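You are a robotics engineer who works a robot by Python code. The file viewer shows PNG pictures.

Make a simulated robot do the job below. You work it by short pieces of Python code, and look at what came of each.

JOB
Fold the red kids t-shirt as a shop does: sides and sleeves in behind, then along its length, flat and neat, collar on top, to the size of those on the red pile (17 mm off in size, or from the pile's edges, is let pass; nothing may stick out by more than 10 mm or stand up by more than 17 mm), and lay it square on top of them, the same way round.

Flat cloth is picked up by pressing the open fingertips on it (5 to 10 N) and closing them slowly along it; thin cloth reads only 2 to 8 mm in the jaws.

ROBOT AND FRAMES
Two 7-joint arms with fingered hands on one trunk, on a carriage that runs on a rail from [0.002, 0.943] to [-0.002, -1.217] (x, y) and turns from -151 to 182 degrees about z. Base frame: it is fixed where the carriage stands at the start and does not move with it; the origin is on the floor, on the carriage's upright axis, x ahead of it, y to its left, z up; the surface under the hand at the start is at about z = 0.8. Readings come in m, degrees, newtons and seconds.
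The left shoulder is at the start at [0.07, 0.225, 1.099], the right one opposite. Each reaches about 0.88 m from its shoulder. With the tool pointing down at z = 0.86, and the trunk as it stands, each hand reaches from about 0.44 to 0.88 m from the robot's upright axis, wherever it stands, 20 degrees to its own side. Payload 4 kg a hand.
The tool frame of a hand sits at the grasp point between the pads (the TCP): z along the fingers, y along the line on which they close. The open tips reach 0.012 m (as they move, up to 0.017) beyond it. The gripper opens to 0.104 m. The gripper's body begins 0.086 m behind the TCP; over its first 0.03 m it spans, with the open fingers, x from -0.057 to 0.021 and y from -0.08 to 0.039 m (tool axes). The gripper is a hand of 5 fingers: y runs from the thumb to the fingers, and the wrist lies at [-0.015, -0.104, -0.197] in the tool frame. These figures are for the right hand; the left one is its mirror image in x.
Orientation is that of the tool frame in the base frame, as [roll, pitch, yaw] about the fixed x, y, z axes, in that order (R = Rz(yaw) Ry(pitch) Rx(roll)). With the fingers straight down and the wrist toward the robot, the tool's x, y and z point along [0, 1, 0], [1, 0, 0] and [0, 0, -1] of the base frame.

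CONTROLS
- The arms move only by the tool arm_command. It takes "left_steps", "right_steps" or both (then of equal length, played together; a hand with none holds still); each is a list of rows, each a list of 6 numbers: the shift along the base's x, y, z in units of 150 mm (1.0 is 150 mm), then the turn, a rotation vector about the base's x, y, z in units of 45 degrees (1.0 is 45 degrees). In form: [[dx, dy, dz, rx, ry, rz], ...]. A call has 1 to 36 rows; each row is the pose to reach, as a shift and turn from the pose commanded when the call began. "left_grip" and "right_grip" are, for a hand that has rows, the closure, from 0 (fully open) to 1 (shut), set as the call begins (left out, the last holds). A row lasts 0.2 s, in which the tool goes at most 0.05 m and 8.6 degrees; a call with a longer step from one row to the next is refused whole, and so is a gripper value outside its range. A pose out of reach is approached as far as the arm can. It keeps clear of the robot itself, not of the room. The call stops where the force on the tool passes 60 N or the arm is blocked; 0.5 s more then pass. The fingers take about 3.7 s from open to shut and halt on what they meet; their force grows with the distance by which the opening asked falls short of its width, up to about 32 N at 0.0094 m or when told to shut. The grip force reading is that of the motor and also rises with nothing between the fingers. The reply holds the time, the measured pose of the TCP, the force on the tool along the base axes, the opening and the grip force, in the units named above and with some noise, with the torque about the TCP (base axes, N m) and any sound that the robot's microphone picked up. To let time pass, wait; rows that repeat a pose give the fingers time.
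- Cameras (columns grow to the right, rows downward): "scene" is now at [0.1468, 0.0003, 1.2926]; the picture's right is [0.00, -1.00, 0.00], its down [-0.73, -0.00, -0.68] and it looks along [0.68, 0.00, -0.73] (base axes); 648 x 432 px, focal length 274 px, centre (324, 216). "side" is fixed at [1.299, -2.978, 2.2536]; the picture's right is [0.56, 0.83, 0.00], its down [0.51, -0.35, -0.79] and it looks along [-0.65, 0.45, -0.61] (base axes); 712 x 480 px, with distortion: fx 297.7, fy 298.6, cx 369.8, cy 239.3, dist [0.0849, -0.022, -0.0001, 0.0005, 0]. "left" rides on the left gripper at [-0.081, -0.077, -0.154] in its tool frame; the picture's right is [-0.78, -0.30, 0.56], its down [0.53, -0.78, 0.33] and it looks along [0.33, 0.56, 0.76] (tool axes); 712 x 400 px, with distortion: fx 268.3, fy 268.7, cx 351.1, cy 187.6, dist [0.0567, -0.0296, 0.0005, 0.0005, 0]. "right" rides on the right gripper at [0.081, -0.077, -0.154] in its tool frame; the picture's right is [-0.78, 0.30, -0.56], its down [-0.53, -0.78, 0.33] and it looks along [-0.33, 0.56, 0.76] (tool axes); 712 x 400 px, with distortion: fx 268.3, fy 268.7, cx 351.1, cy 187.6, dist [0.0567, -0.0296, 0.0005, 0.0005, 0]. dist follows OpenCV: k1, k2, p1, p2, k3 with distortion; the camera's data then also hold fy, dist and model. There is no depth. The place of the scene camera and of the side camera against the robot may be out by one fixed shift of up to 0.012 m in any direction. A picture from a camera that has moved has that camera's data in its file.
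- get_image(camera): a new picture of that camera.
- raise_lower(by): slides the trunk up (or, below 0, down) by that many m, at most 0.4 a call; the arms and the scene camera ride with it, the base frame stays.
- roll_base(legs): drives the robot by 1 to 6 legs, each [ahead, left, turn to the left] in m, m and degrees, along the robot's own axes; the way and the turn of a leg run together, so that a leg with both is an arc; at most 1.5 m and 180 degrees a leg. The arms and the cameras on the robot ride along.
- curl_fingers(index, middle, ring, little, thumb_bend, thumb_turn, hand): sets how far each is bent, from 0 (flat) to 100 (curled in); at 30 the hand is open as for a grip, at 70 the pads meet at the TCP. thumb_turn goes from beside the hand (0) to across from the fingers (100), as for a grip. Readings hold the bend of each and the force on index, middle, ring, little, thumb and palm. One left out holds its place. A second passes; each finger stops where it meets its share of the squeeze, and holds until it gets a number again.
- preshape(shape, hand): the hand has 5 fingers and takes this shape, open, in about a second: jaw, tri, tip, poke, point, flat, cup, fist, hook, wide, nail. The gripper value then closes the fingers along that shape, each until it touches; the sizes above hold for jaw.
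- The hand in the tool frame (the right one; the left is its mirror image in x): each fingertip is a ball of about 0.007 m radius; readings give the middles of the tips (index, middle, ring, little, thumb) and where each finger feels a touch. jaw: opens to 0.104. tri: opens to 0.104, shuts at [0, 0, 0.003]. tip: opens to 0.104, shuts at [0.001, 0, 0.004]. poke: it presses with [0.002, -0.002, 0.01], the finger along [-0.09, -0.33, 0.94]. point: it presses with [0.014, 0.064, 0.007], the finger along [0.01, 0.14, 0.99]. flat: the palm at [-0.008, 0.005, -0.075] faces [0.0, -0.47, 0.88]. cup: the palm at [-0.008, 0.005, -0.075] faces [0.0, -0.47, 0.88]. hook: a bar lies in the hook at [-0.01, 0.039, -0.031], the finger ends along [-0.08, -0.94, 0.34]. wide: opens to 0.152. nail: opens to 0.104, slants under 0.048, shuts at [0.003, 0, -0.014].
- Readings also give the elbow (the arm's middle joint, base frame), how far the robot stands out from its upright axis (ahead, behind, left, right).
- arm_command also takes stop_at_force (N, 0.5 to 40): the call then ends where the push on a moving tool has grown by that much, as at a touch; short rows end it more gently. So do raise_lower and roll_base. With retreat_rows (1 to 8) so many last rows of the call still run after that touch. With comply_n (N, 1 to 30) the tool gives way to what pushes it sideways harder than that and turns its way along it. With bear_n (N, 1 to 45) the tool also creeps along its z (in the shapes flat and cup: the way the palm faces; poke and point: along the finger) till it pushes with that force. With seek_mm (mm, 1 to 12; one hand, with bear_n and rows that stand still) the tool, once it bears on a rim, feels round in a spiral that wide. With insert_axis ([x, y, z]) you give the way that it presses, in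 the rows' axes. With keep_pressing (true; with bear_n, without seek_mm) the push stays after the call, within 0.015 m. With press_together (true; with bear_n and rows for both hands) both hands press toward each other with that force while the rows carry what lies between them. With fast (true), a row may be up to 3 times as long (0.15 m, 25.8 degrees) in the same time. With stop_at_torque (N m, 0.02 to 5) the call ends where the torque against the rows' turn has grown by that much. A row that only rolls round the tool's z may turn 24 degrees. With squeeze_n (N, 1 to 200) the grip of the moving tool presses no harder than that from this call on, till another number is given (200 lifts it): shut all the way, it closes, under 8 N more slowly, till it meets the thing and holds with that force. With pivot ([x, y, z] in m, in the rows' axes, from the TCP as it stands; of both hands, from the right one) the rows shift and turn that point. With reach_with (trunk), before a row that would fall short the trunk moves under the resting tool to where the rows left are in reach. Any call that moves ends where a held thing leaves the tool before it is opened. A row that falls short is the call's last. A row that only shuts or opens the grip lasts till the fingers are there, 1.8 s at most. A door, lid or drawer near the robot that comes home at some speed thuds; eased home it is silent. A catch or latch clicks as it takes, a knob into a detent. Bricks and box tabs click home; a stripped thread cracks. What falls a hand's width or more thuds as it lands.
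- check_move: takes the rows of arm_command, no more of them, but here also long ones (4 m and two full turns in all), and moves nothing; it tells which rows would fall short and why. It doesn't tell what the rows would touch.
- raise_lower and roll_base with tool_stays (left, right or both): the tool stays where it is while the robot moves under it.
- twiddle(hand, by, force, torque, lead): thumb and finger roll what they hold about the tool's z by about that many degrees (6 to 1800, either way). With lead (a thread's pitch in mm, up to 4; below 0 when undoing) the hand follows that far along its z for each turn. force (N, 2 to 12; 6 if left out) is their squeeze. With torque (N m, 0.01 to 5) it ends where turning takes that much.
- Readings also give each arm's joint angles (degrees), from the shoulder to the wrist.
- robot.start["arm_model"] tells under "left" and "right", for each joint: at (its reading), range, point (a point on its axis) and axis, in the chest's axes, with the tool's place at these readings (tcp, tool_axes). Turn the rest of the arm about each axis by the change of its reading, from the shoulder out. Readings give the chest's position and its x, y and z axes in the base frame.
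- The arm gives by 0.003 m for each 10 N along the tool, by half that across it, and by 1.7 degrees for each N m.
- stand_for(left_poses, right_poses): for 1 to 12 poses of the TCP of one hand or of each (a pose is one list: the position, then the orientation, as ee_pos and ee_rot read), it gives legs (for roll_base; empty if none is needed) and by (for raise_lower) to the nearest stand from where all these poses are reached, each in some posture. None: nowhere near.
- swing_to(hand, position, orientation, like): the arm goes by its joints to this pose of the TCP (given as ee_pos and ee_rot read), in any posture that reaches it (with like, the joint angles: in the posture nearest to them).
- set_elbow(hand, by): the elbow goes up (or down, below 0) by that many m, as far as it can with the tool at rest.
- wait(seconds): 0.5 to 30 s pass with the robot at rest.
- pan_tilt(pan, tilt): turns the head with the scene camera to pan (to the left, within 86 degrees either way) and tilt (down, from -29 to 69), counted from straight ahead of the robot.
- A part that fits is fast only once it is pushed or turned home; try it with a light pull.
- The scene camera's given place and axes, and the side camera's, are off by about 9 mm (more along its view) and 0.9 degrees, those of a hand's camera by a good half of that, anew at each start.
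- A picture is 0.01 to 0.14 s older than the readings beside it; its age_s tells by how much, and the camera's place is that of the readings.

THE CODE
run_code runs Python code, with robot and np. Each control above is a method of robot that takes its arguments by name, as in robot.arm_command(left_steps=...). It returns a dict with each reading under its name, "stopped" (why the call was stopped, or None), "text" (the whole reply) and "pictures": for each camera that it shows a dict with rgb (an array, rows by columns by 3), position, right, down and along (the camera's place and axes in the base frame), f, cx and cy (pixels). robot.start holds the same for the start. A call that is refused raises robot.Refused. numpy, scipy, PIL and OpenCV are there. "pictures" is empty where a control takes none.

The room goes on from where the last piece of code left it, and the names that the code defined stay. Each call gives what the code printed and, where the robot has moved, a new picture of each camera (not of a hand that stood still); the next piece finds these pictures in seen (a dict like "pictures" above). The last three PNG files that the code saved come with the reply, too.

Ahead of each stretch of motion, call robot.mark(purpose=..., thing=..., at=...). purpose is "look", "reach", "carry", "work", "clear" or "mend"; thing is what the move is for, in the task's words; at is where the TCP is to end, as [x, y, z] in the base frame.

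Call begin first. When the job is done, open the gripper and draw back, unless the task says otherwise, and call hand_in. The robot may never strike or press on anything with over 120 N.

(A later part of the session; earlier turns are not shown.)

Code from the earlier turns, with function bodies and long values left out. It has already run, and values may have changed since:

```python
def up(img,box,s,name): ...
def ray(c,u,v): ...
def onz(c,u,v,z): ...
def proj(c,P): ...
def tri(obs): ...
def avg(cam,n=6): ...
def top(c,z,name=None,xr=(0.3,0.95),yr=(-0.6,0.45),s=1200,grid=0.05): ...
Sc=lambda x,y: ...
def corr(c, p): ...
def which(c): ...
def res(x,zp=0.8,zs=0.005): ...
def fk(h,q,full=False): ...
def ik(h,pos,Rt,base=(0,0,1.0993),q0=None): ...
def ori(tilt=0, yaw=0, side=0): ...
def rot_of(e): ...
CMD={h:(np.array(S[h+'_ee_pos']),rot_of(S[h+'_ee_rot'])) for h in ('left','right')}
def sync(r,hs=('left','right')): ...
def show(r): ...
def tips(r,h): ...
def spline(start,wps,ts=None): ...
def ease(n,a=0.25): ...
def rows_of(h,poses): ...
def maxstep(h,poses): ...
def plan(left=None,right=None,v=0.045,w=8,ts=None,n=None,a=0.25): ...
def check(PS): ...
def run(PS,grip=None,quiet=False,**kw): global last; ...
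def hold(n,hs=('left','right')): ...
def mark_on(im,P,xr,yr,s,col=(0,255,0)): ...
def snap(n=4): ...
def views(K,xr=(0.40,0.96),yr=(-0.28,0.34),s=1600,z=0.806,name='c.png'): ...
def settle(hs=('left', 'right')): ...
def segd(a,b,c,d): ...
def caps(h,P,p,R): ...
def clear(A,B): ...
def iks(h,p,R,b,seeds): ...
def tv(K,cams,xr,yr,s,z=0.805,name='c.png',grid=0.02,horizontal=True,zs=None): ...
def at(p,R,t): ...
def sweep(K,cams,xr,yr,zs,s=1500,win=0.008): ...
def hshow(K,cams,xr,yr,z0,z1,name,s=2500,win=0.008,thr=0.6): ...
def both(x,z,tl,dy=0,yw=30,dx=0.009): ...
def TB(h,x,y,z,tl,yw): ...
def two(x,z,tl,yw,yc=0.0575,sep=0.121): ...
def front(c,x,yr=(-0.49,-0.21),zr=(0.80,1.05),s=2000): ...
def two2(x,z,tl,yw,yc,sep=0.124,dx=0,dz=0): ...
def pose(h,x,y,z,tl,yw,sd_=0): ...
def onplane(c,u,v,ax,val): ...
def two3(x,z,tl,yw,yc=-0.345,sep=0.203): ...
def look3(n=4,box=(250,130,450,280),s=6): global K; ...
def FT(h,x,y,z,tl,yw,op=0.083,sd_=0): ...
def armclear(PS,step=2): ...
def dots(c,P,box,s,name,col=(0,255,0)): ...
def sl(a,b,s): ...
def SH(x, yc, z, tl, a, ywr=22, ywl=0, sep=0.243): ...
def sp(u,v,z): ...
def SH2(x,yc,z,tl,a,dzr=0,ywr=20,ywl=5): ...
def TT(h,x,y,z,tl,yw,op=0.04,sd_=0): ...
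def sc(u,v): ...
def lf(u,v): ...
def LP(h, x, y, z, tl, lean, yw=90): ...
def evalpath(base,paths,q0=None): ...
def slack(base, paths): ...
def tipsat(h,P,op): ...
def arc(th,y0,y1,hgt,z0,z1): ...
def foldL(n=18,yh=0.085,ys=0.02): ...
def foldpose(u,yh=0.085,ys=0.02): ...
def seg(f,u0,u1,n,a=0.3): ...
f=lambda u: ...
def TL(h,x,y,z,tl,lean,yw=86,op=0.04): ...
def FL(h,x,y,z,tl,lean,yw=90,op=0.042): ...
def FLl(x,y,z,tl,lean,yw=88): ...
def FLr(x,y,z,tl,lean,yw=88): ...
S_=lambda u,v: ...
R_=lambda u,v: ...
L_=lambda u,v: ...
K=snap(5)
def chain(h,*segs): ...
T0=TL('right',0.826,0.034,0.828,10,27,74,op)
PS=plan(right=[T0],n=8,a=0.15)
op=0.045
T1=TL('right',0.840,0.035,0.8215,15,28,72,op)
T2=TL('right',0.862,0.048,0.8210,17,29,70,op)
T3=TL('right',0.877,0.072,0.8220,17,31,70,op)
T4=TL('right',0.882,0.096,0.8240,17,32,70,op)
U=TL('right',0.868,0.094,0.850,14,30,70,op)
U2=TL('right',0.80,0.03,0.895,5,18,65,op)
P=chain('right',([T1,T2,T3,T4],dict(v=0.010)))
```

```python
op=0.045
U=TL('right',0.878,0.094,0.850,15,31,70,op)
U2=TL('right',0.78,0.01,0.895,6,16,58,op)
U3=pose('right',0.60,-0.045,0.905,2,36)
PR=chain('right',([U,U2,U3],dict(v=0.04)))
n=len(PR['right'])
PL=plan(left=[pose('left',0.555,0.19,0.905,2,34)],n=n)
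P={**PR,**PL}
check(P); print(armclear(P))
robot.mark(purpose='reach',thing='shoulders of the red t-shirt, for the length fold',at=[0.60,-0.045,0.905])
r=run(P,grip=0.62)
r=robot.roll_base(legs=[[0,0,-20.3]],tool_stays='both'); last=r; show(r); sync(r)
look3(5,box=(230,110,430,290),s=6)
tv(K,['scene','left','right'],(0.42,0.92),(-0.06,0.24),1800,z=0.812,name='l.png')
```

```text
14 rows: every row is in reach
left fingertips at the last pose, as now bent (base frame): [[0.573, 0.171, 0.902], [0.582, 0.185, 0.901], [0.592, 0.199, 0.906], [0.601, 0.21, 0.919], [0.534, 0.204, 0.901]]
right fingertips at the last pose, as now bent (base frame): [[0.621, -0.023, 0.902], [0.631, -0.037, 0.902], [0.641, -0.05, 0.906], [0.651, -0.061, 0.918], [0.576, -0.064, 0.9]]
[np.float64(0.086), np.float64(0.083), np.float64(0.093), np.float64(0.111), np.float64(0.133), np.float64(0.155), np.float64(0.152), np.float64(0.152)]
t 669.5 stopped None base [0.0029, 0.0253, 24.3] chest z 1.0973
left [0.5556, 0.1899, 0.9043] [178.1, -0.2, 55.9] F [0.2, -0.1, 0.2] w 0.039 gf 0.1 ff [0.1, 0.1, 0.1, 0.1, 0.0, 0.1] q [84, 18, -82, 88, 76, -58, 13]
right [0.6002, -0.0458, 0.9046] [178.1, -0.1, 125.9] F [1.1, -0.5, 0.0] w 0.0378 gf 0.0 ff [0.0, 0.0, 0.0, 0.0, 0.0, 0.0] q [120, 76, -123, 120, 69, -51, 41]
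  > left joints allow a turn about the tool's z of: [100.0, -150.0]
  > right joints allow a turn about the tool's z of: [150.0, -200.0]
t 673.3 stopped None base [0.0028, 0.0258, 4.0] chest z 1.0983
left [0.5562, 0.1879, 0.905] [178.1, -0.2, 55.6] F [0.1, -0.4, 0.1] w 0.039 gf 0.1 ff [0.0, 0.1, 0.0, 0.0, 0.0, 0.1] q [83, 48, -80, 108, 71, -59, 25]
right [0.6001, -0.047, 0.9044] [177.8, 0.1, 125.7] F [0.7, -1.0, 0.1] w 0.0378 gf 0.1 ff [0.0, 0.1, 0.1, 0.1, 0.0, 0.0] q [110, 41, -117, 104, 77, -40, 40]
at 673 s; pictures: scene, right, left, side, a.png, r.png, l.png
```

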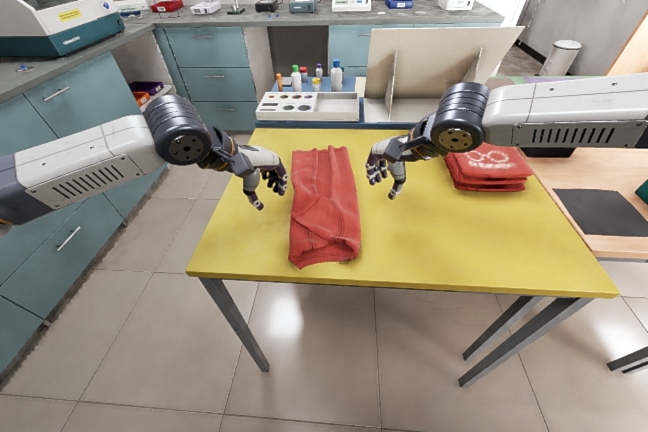

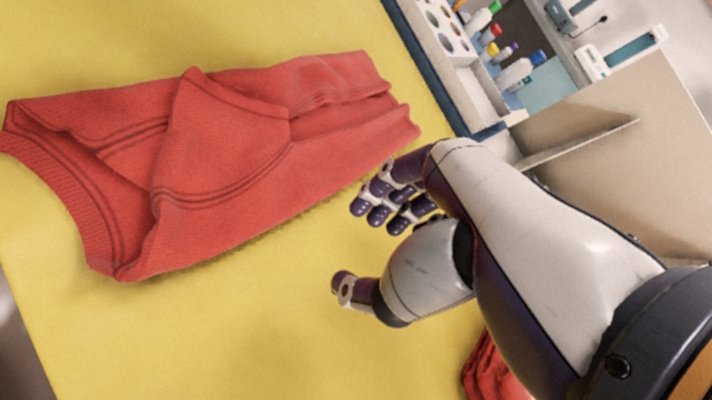

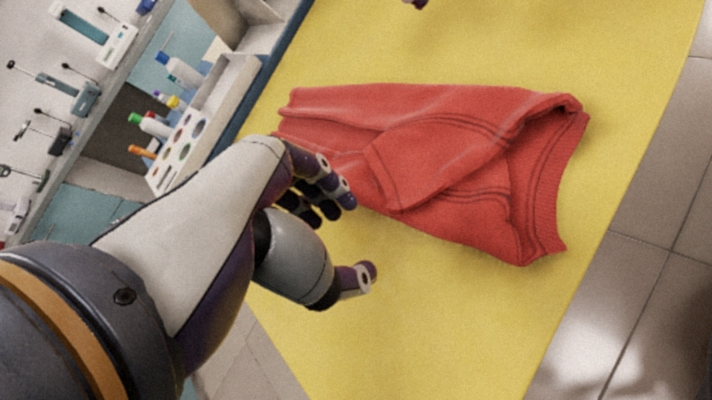

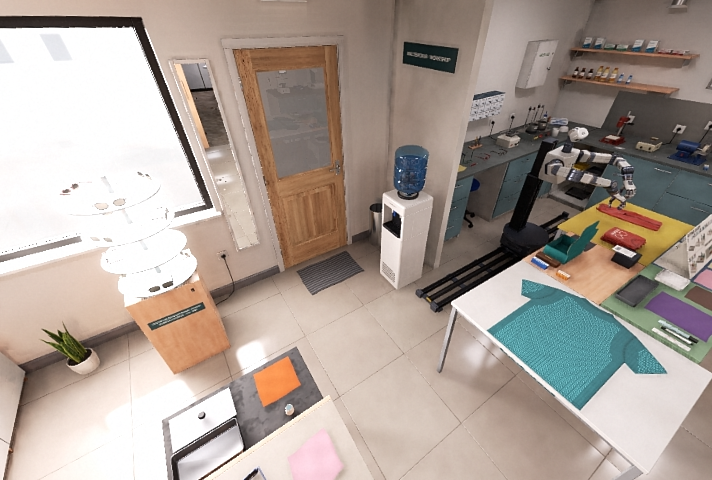

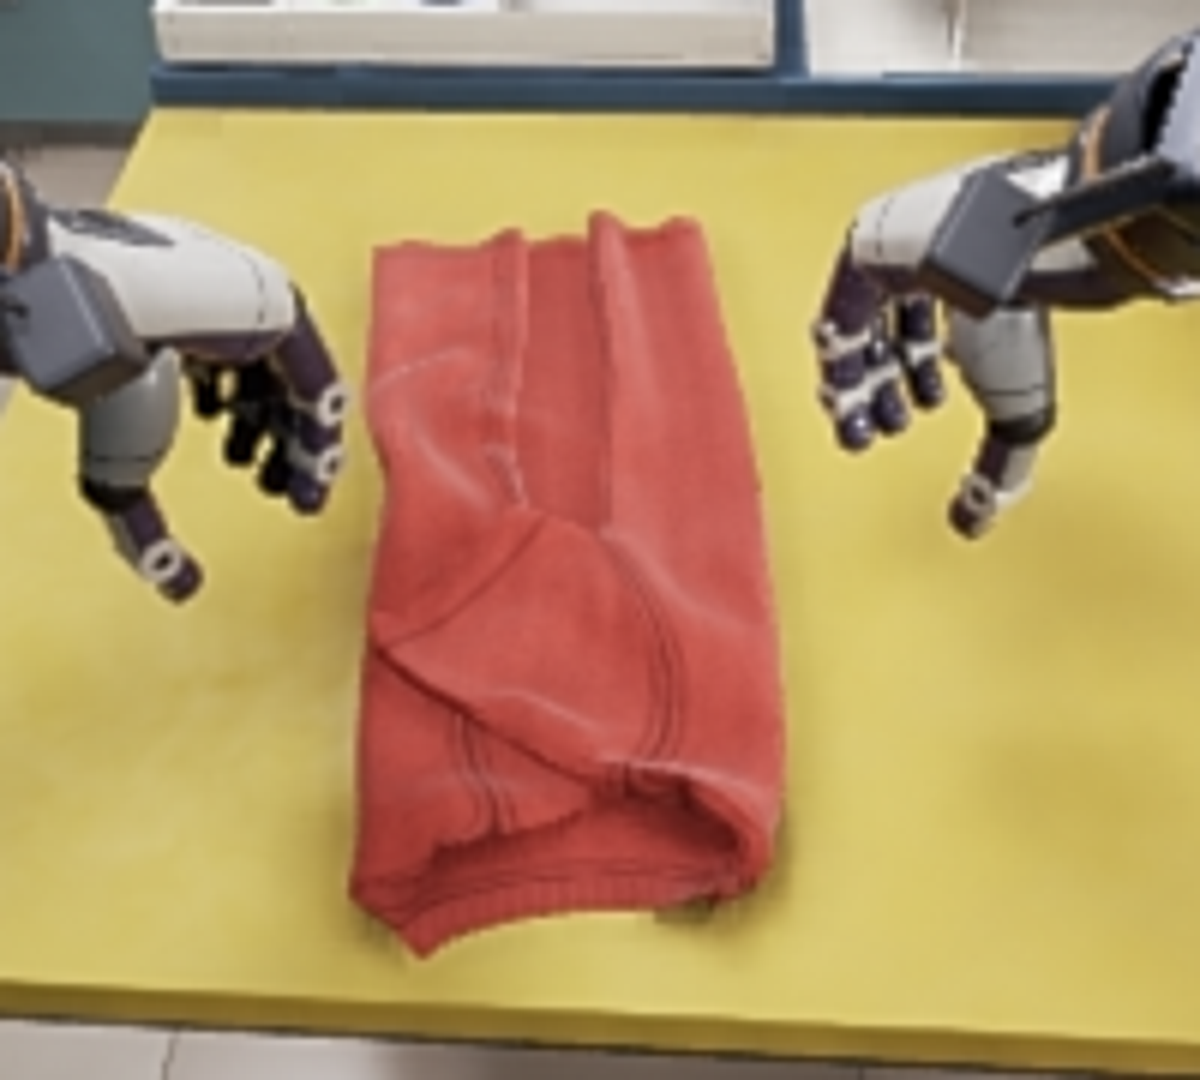

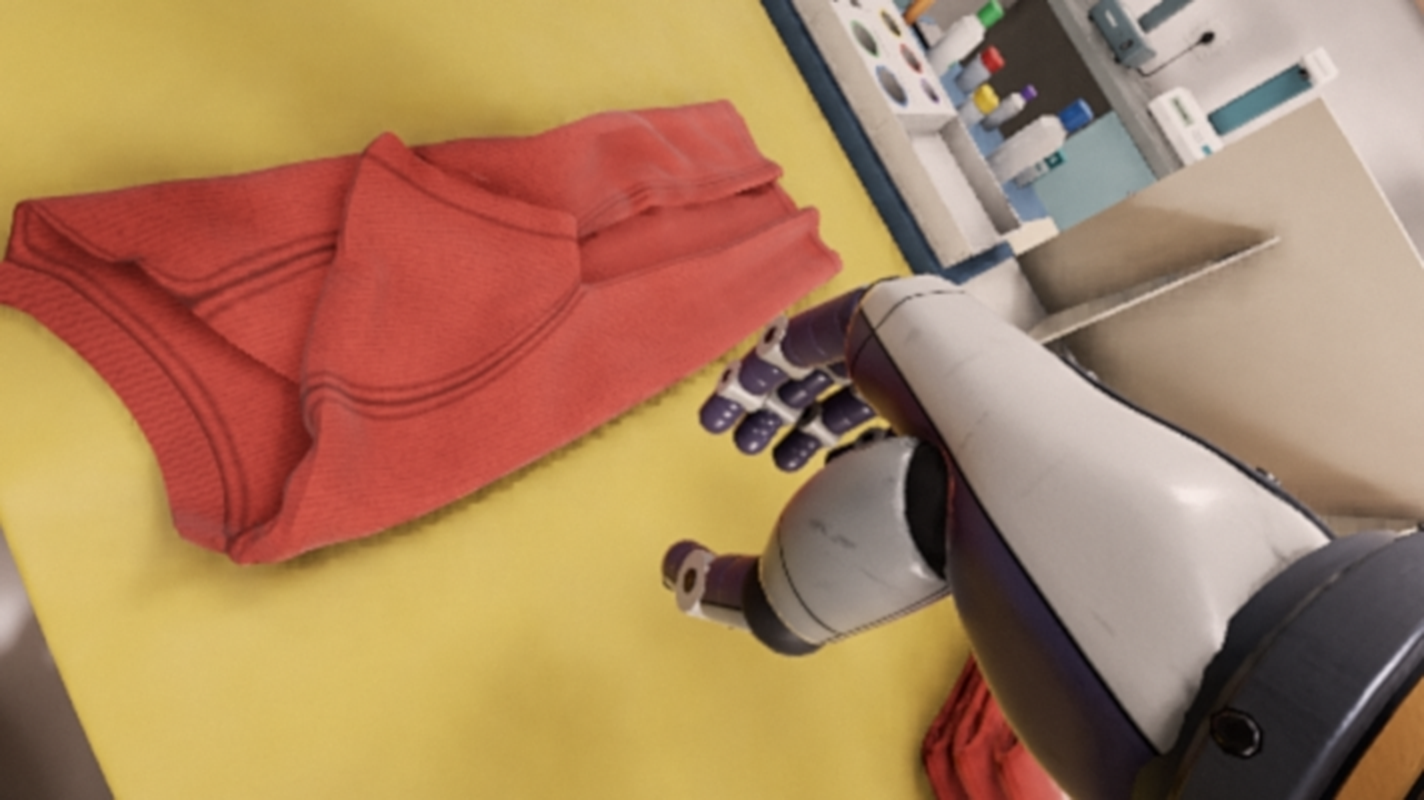

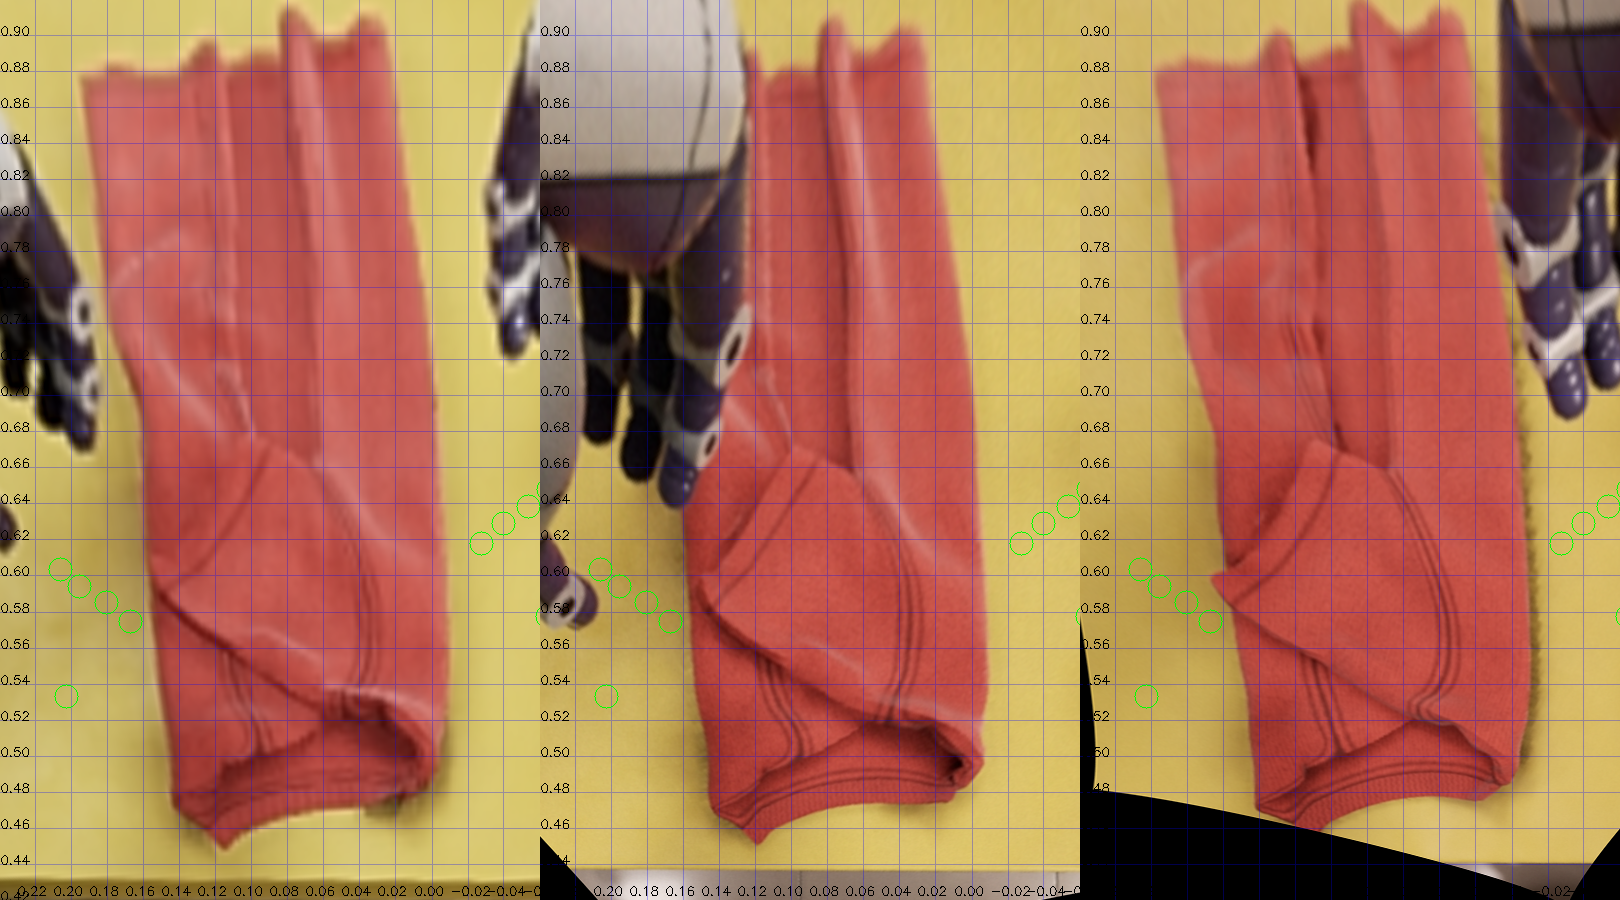

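```python
Z,Q=hshow(K,['right','left'],(0.44,0.72),(-0.04,0.18),0.80,0.845,'c.png',s=3000,win=0.008,thr=0.5)
up(K['left']['rgb'],(340,70,610,280),5,'l.png')
up(K['right']['rgb'],(0,50,300,300),5,'r.png')
K_strip=K
```

```text
at 673 s; pictures: c.png, l.png, r.png
```

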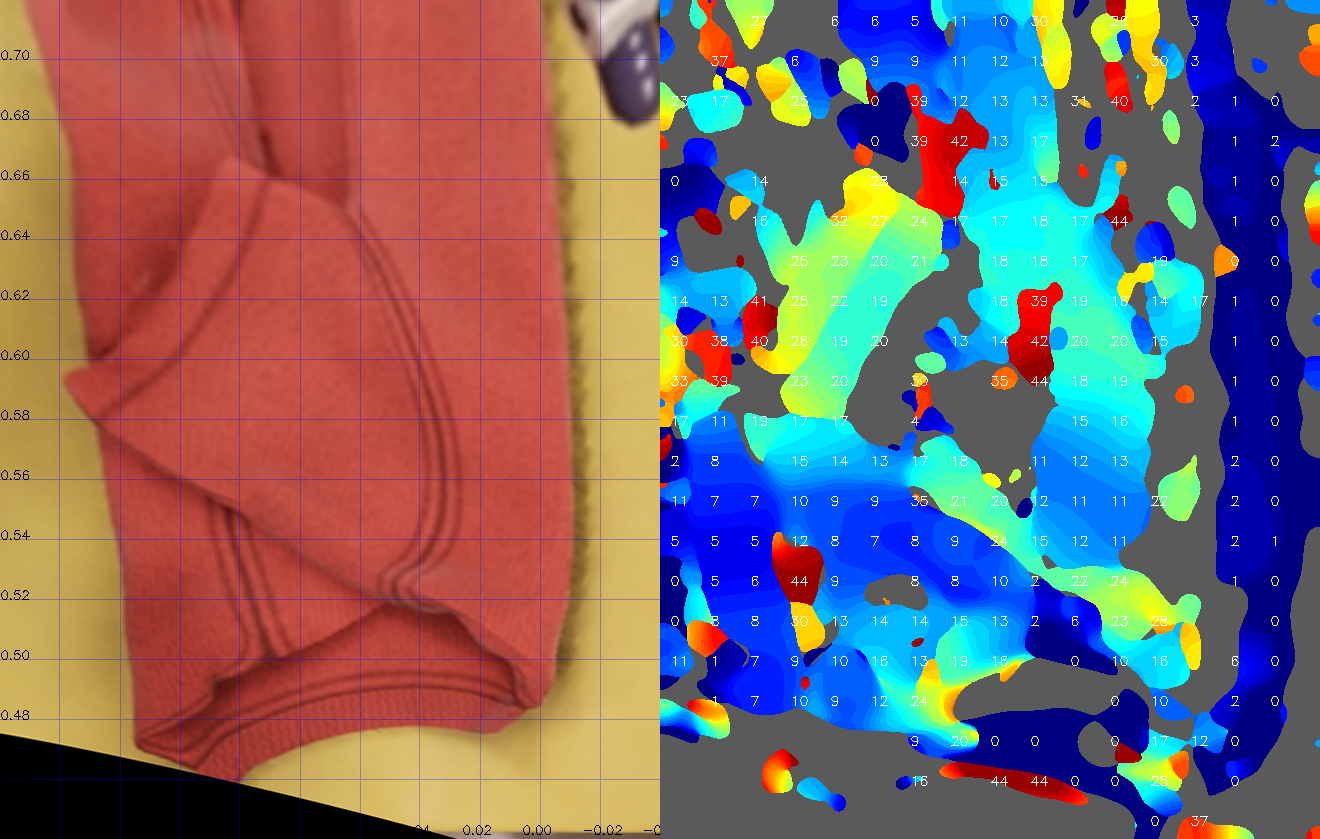

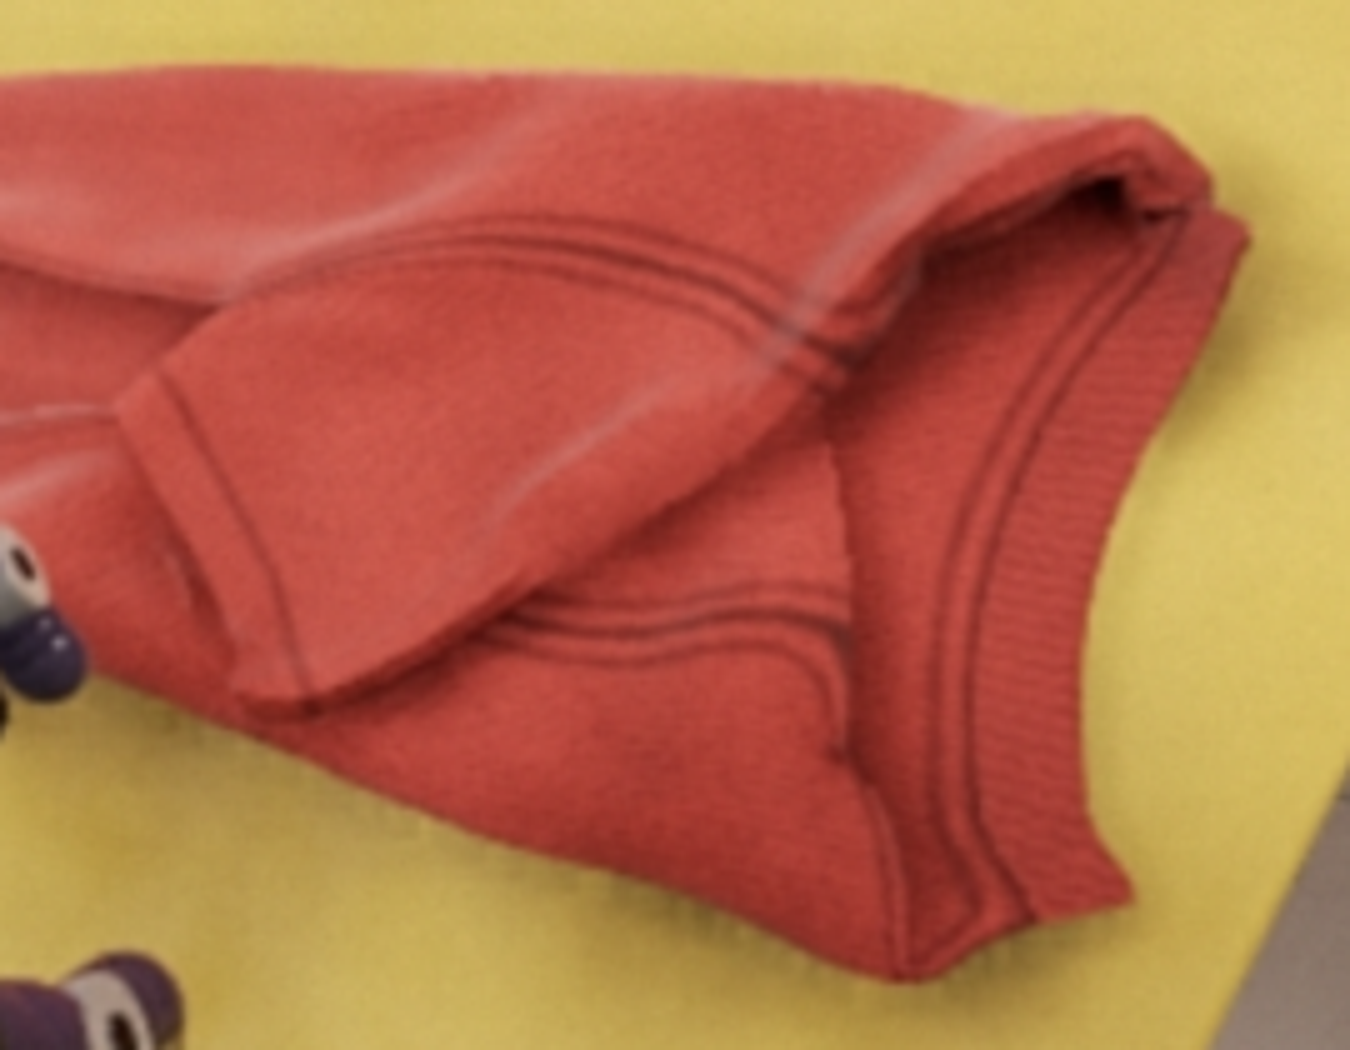

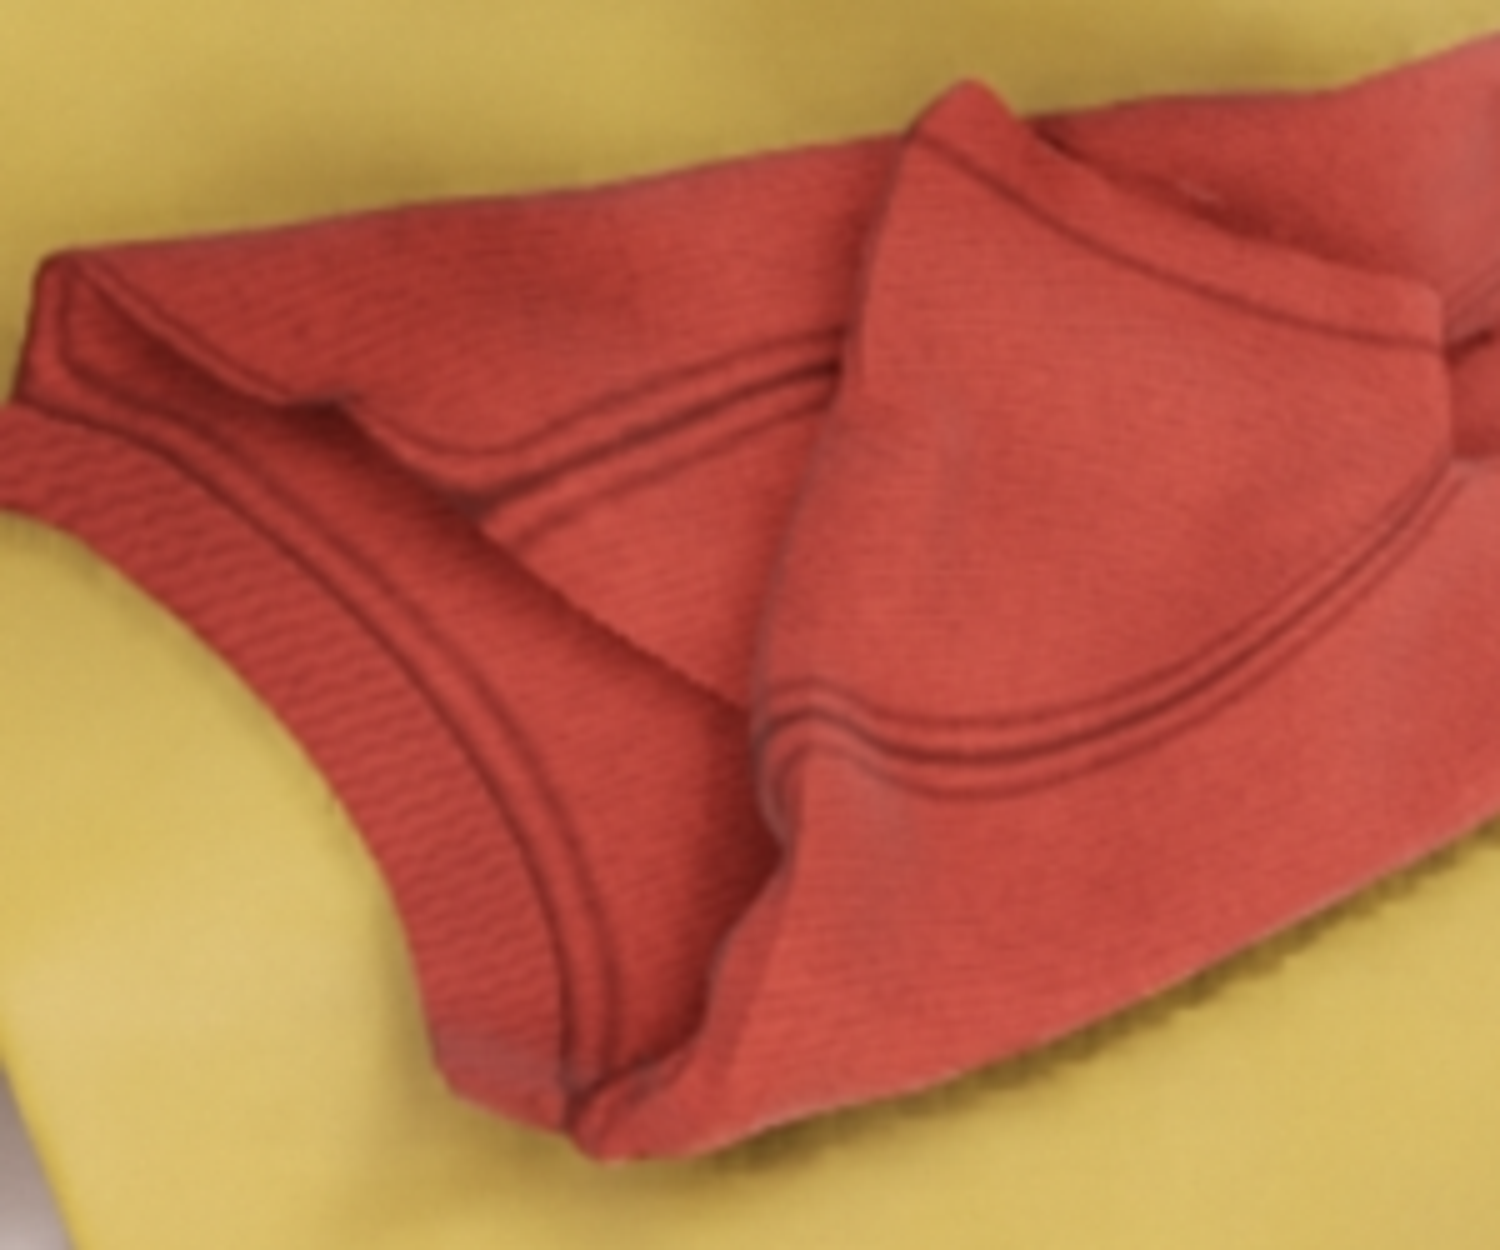

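```python
op=0.038
LA=pose('left',0.490,0.146,0.862,0,27); LB=pose('left',0.481,0.137,0.822,0,25)
print('left tips',np.round(tipsat('left',LB,op),3).tolist())
RA=FL('right',0.560,0.040,0.858,-10,0,62,op)
S0=FL('right',0.553,0.052,0.8172,-16,0,70,op)
S1=FL('right',0.540,0.014,0.8168,-16,0,70,op)
for P in (S0,S1): print(np.round(P[0],3),np.round(tipsat('right',P,op),3).tolist())
PS=plan(left=[LA,LB],right=[RA,S0],v=0.03)
check(PS); print(armclear(PS))
c=dict(CMD); CMD['left']=LB; CMD['right']=S0
P2=plan(right=[S1],v=0.007); print(armclear(P2)); CMD.update(c)
```

```text
left tips [[0.503, 0.12, 0.818], [0.51, 0.136, 0.818], [0.517, 0.151, 0.822], [0.457, 0.148, 0.819]]
[0.542 0.03  0.828] [[0.545, 0.055, 0.817], [0.561, 0.05, 0.817], [0.578, 0.045, 0.821], [0.533, 0.005, 0.833]]
[ 0.529 -0.008  0.828] [[0.532, 0.017, 0.817], [0.548, 0.012, 0.817], [0.565, 0.007, 0.821], [0.52, -0.033, 0.833]]
7 rows: every row is in reach
left fingertips at the last pose, as now bent (base frame): [[0.503, 0.12, 0.818], [0.51, 0.135, 0.818], [0.518, 0.151, 0.822], [0.525, 0.163, 0.835], [0.456, 0.149, 0.819]]
right fingertips at the last pose, as now bent (base frame): [[0.545, 0.054, 0.817], [0.561, 0.049, 0.817], [0.577, 0.045, 0.821], [0.592, 0.045, 0.832], [0.534, 0.003, 0.833]]
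[np.float64(0.14), np.float64(0.093), np.float64(0.058), np.float64(0.039), np.float64(0.039)]
[np.float64(0.041), np.float64(0.05), np.float64(0.06), np.float64(0.067), np.float64(0.067)]
at 673 s; pictures: scene, side
```

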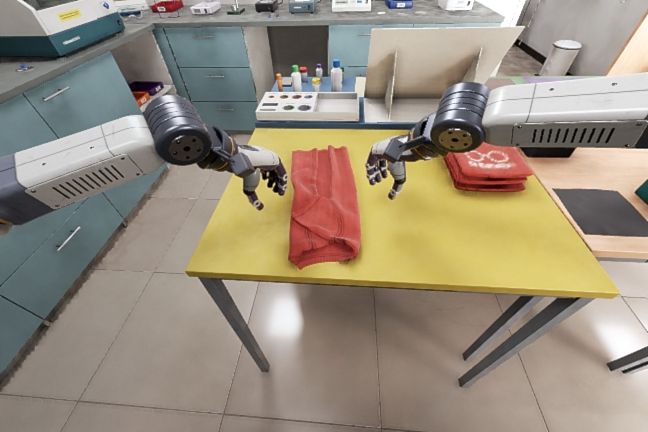

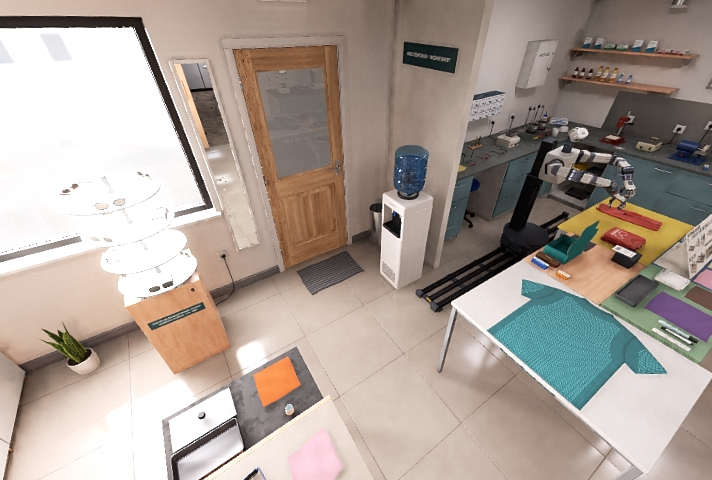

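```python
LA=pose('left',0.500,0.152,0.868,0,28); LA2=pose('left',0.482,0.138,0.838,0,25)
RA=FL('right',0.575,0.030,0.868,-8,0,55,op); RA2=FL('right',0.555,0.052,0.836,-15,0,68,op)
PS=plan(left=[LA,LA2,LB],right=[RA,RA2,S0],v=0.03)
print(len(PS['left']),armclear(PS))
robot.mark(purpose='reach',thing='left shoulder of the red t-shirt, to pin it',at=list(LB[0]))
r=run(PS,quiet=True)
r=run(hold(4,('left',)),bear_n=4,keep_pressing=True)
print(np.round(tips(r,'left'),4)); print(np.round(tips(r,'right'),4))
look3(3,box=(250,180,400,290),s=8)
tv(K,['scene','left','right'],(0.42,0.70),(-0.06,0.20),2000,z=0.812,name='l.png')
```

```text
7 [np.float64(0.139), np.float64(0.089), np.float64(0.054), np.float64(0.039), np.float64(0.039)]
t 676.4 stopped None base [0.0028, 0.0258, 4.0] chest z 1.0984
left [0.4808, 0.137, 0.8161] [-180.0, 0.0, 64.8] F [0.7, -0.3, 1.7] w 0.039 gf 0.0 ff [0.0, 0.0, 0.0, 0.1, 0.0, 0.0] q [73, 44, -87, 122, 46, -65, 55]
right [0.542, 0.0301, 0.8285] [-164.1, 0.0, 160.0] F [0.9, -0.8, 0.4] w 0.0378 gf 0.1 ff [0.0, 0.0, 0.0, 0.1, 0.0, 0.1] q [100, 24, -113, 91, 100, -50, -3]
  > left joints allow a turn about the tool's z of: [180.0, -120.0]
[[0.5025 0.1197 0.8114]
 [0.5105 0.1348 0.8119]
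 [0.5171 0.1511 0.8158]
 [0.5251 0.1627 0.8289]
 [0.4554 0.1484 0.8128]]
[[0.545  0.054  0.8174]
 [0.5613 0.0502 0.817 ]
 [0.577  0.0452 0.821 ]
 [0.5925 0.0454 0.8326]
 [0.5331 0.003  0.833 ]]
at 676 s; pictures: scene, right, left, side, a.png, r.png, l.png
```

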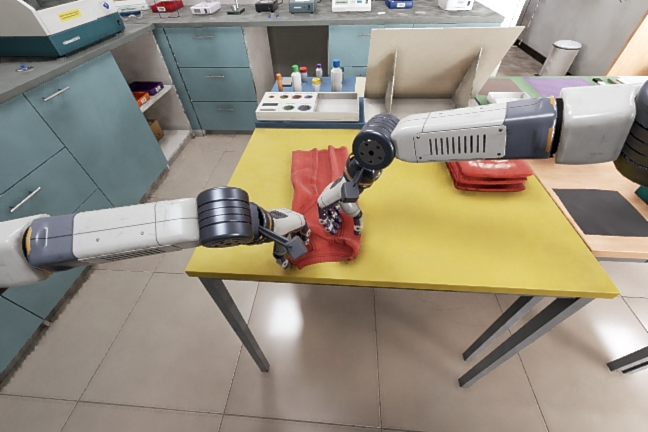

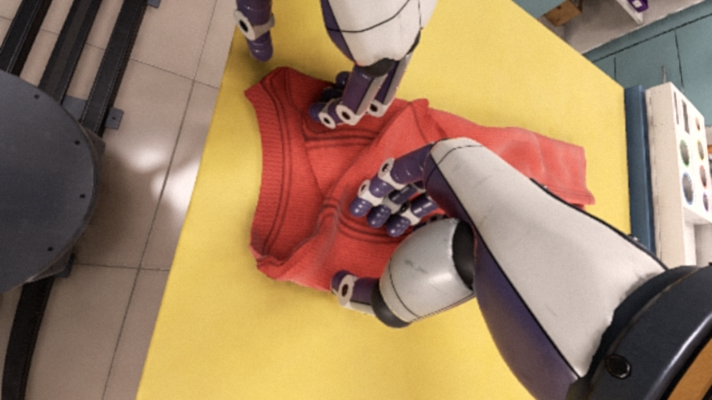

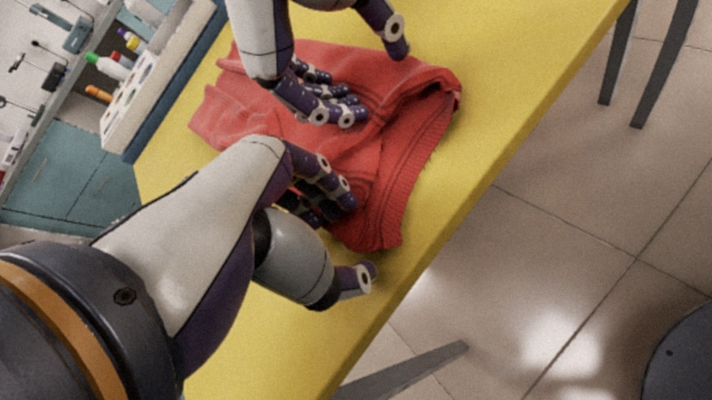

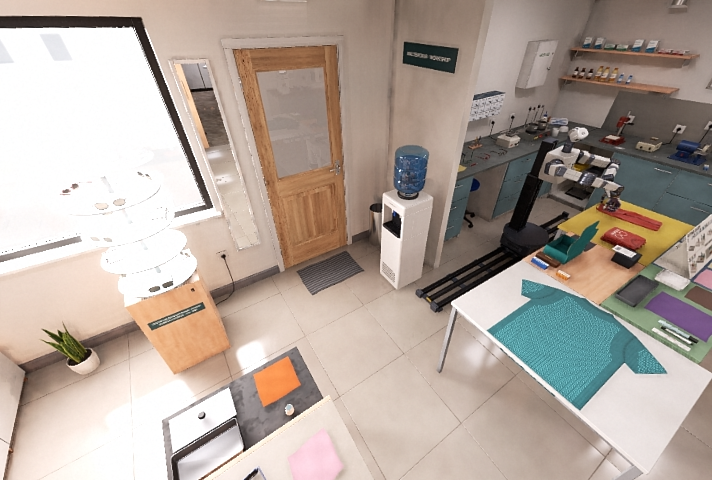

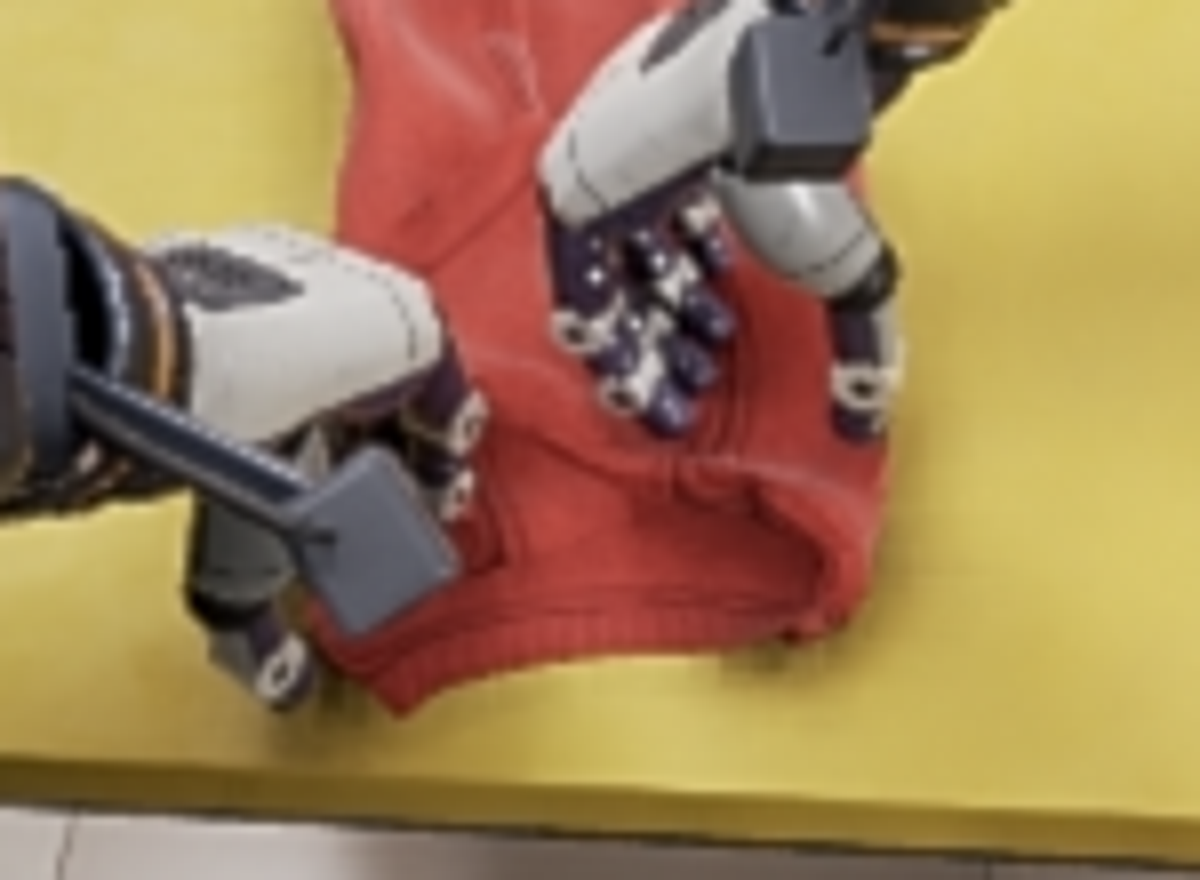

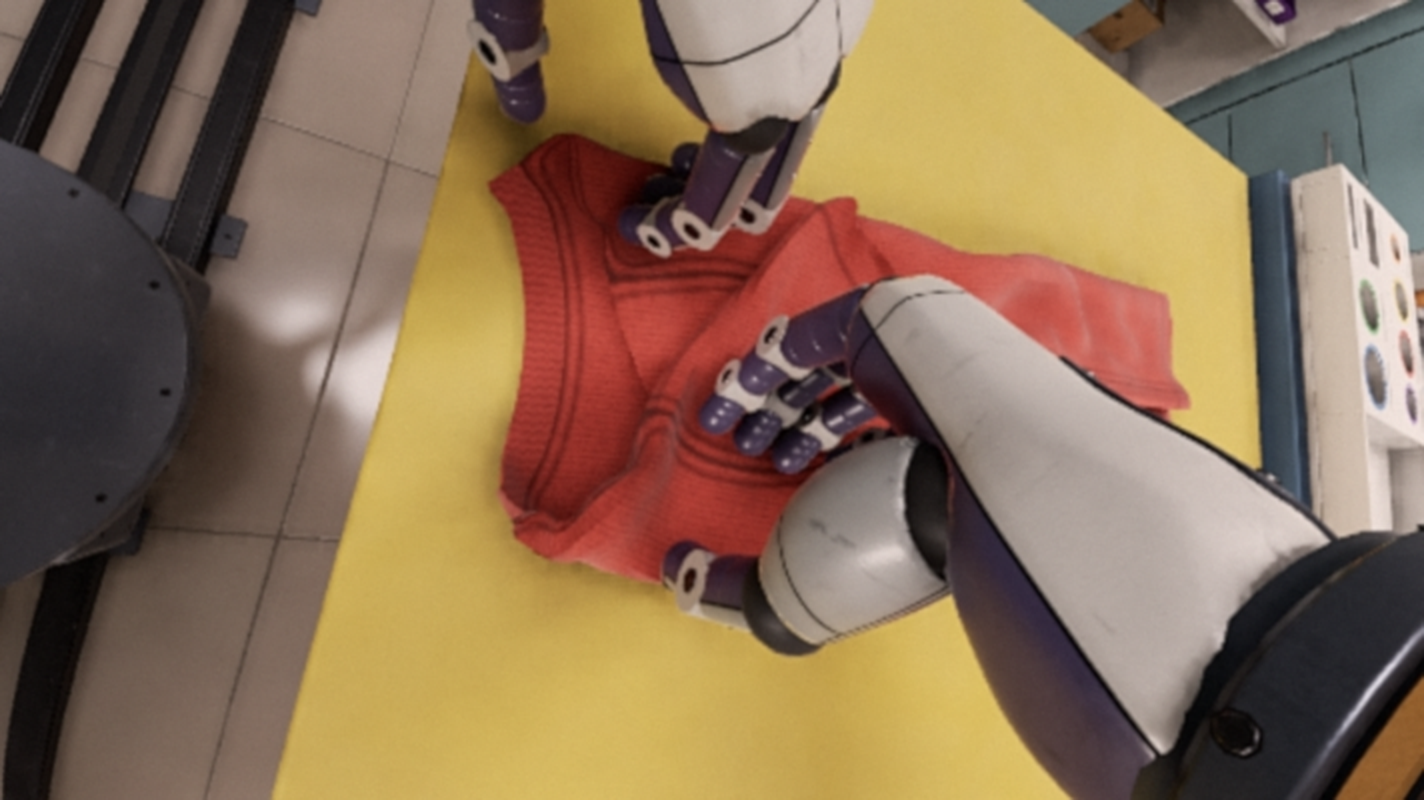

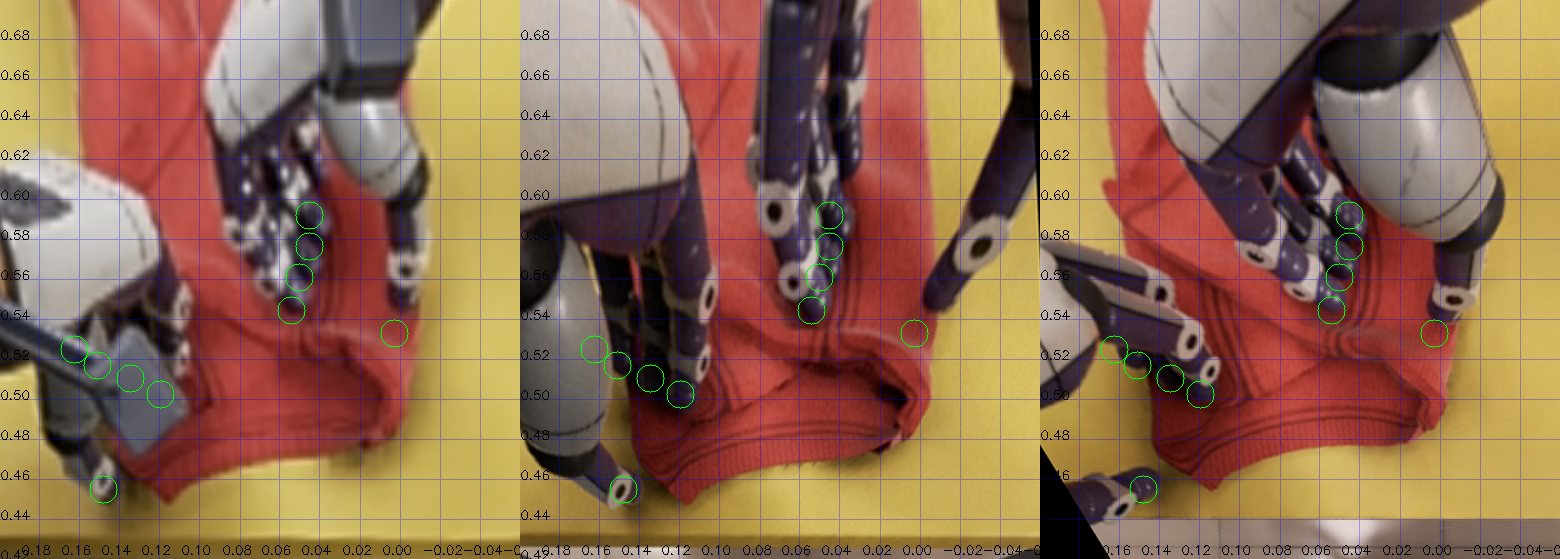

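```python
Sa=FL('right',0.551,0.047,0.8156,-16,0,70,op)
S1=FL('right',0.540,0.015,0.8152,-16,0,70,op)
PS=plan(right=[Sa,S1],v=0.006)
robot.mark(purpose='work',thing='right fold of the red t-shirt: smooth it out at the shoulder',at=list(S1[0]))
r=run(PS)
print(np.round(tips(r,'right'),4))
look3(3,box=(250,180,400,290),s=8)
tv(K,['scene','left','right'],(0.42,0.70),(-0.06,0.20),2000,z=0.812,name='l.png')
```

```text
t 678.4 stopped None base [0.0028, 0.0258, 4.0] chest z 1.0975
left [0.4808, 0.1369, 0.8154] [179.9, 0.0, 64.8] F [0.0, 0.1, 3.2] w 0.0402 gf 0.0 ff [0.0, 0.0, 0.0, 0.1, 0.0, 0.1] q [73, 44, -87, 122, 45, -65, 56]
right [0.5298, -0.007, 0.8264] [-164.1, 0.0, 159.9] F [0.6, -0.5, 0.3] w 0.0378 gf 0.1 ff [0.0, 0.0, 0.0, 0.1, 0.1, 0.1] q [102, 30, -115, 97, 99, -49, -3]
  > right joints allow a turn about the tool's z of: [190.0, -150.0]
[[ 0.5328  0.0169  0.8153]
 [ 0.5492  0.0131  0.8149]
 [ 0.5648  0.008   0.8189]
 [ 0.5803  0.0082  0.8305]
 [ 0.5208 -0.0341  0.8309]]
at 678 s; pictures: scene, right, side, a.png, r.png, l.png
```

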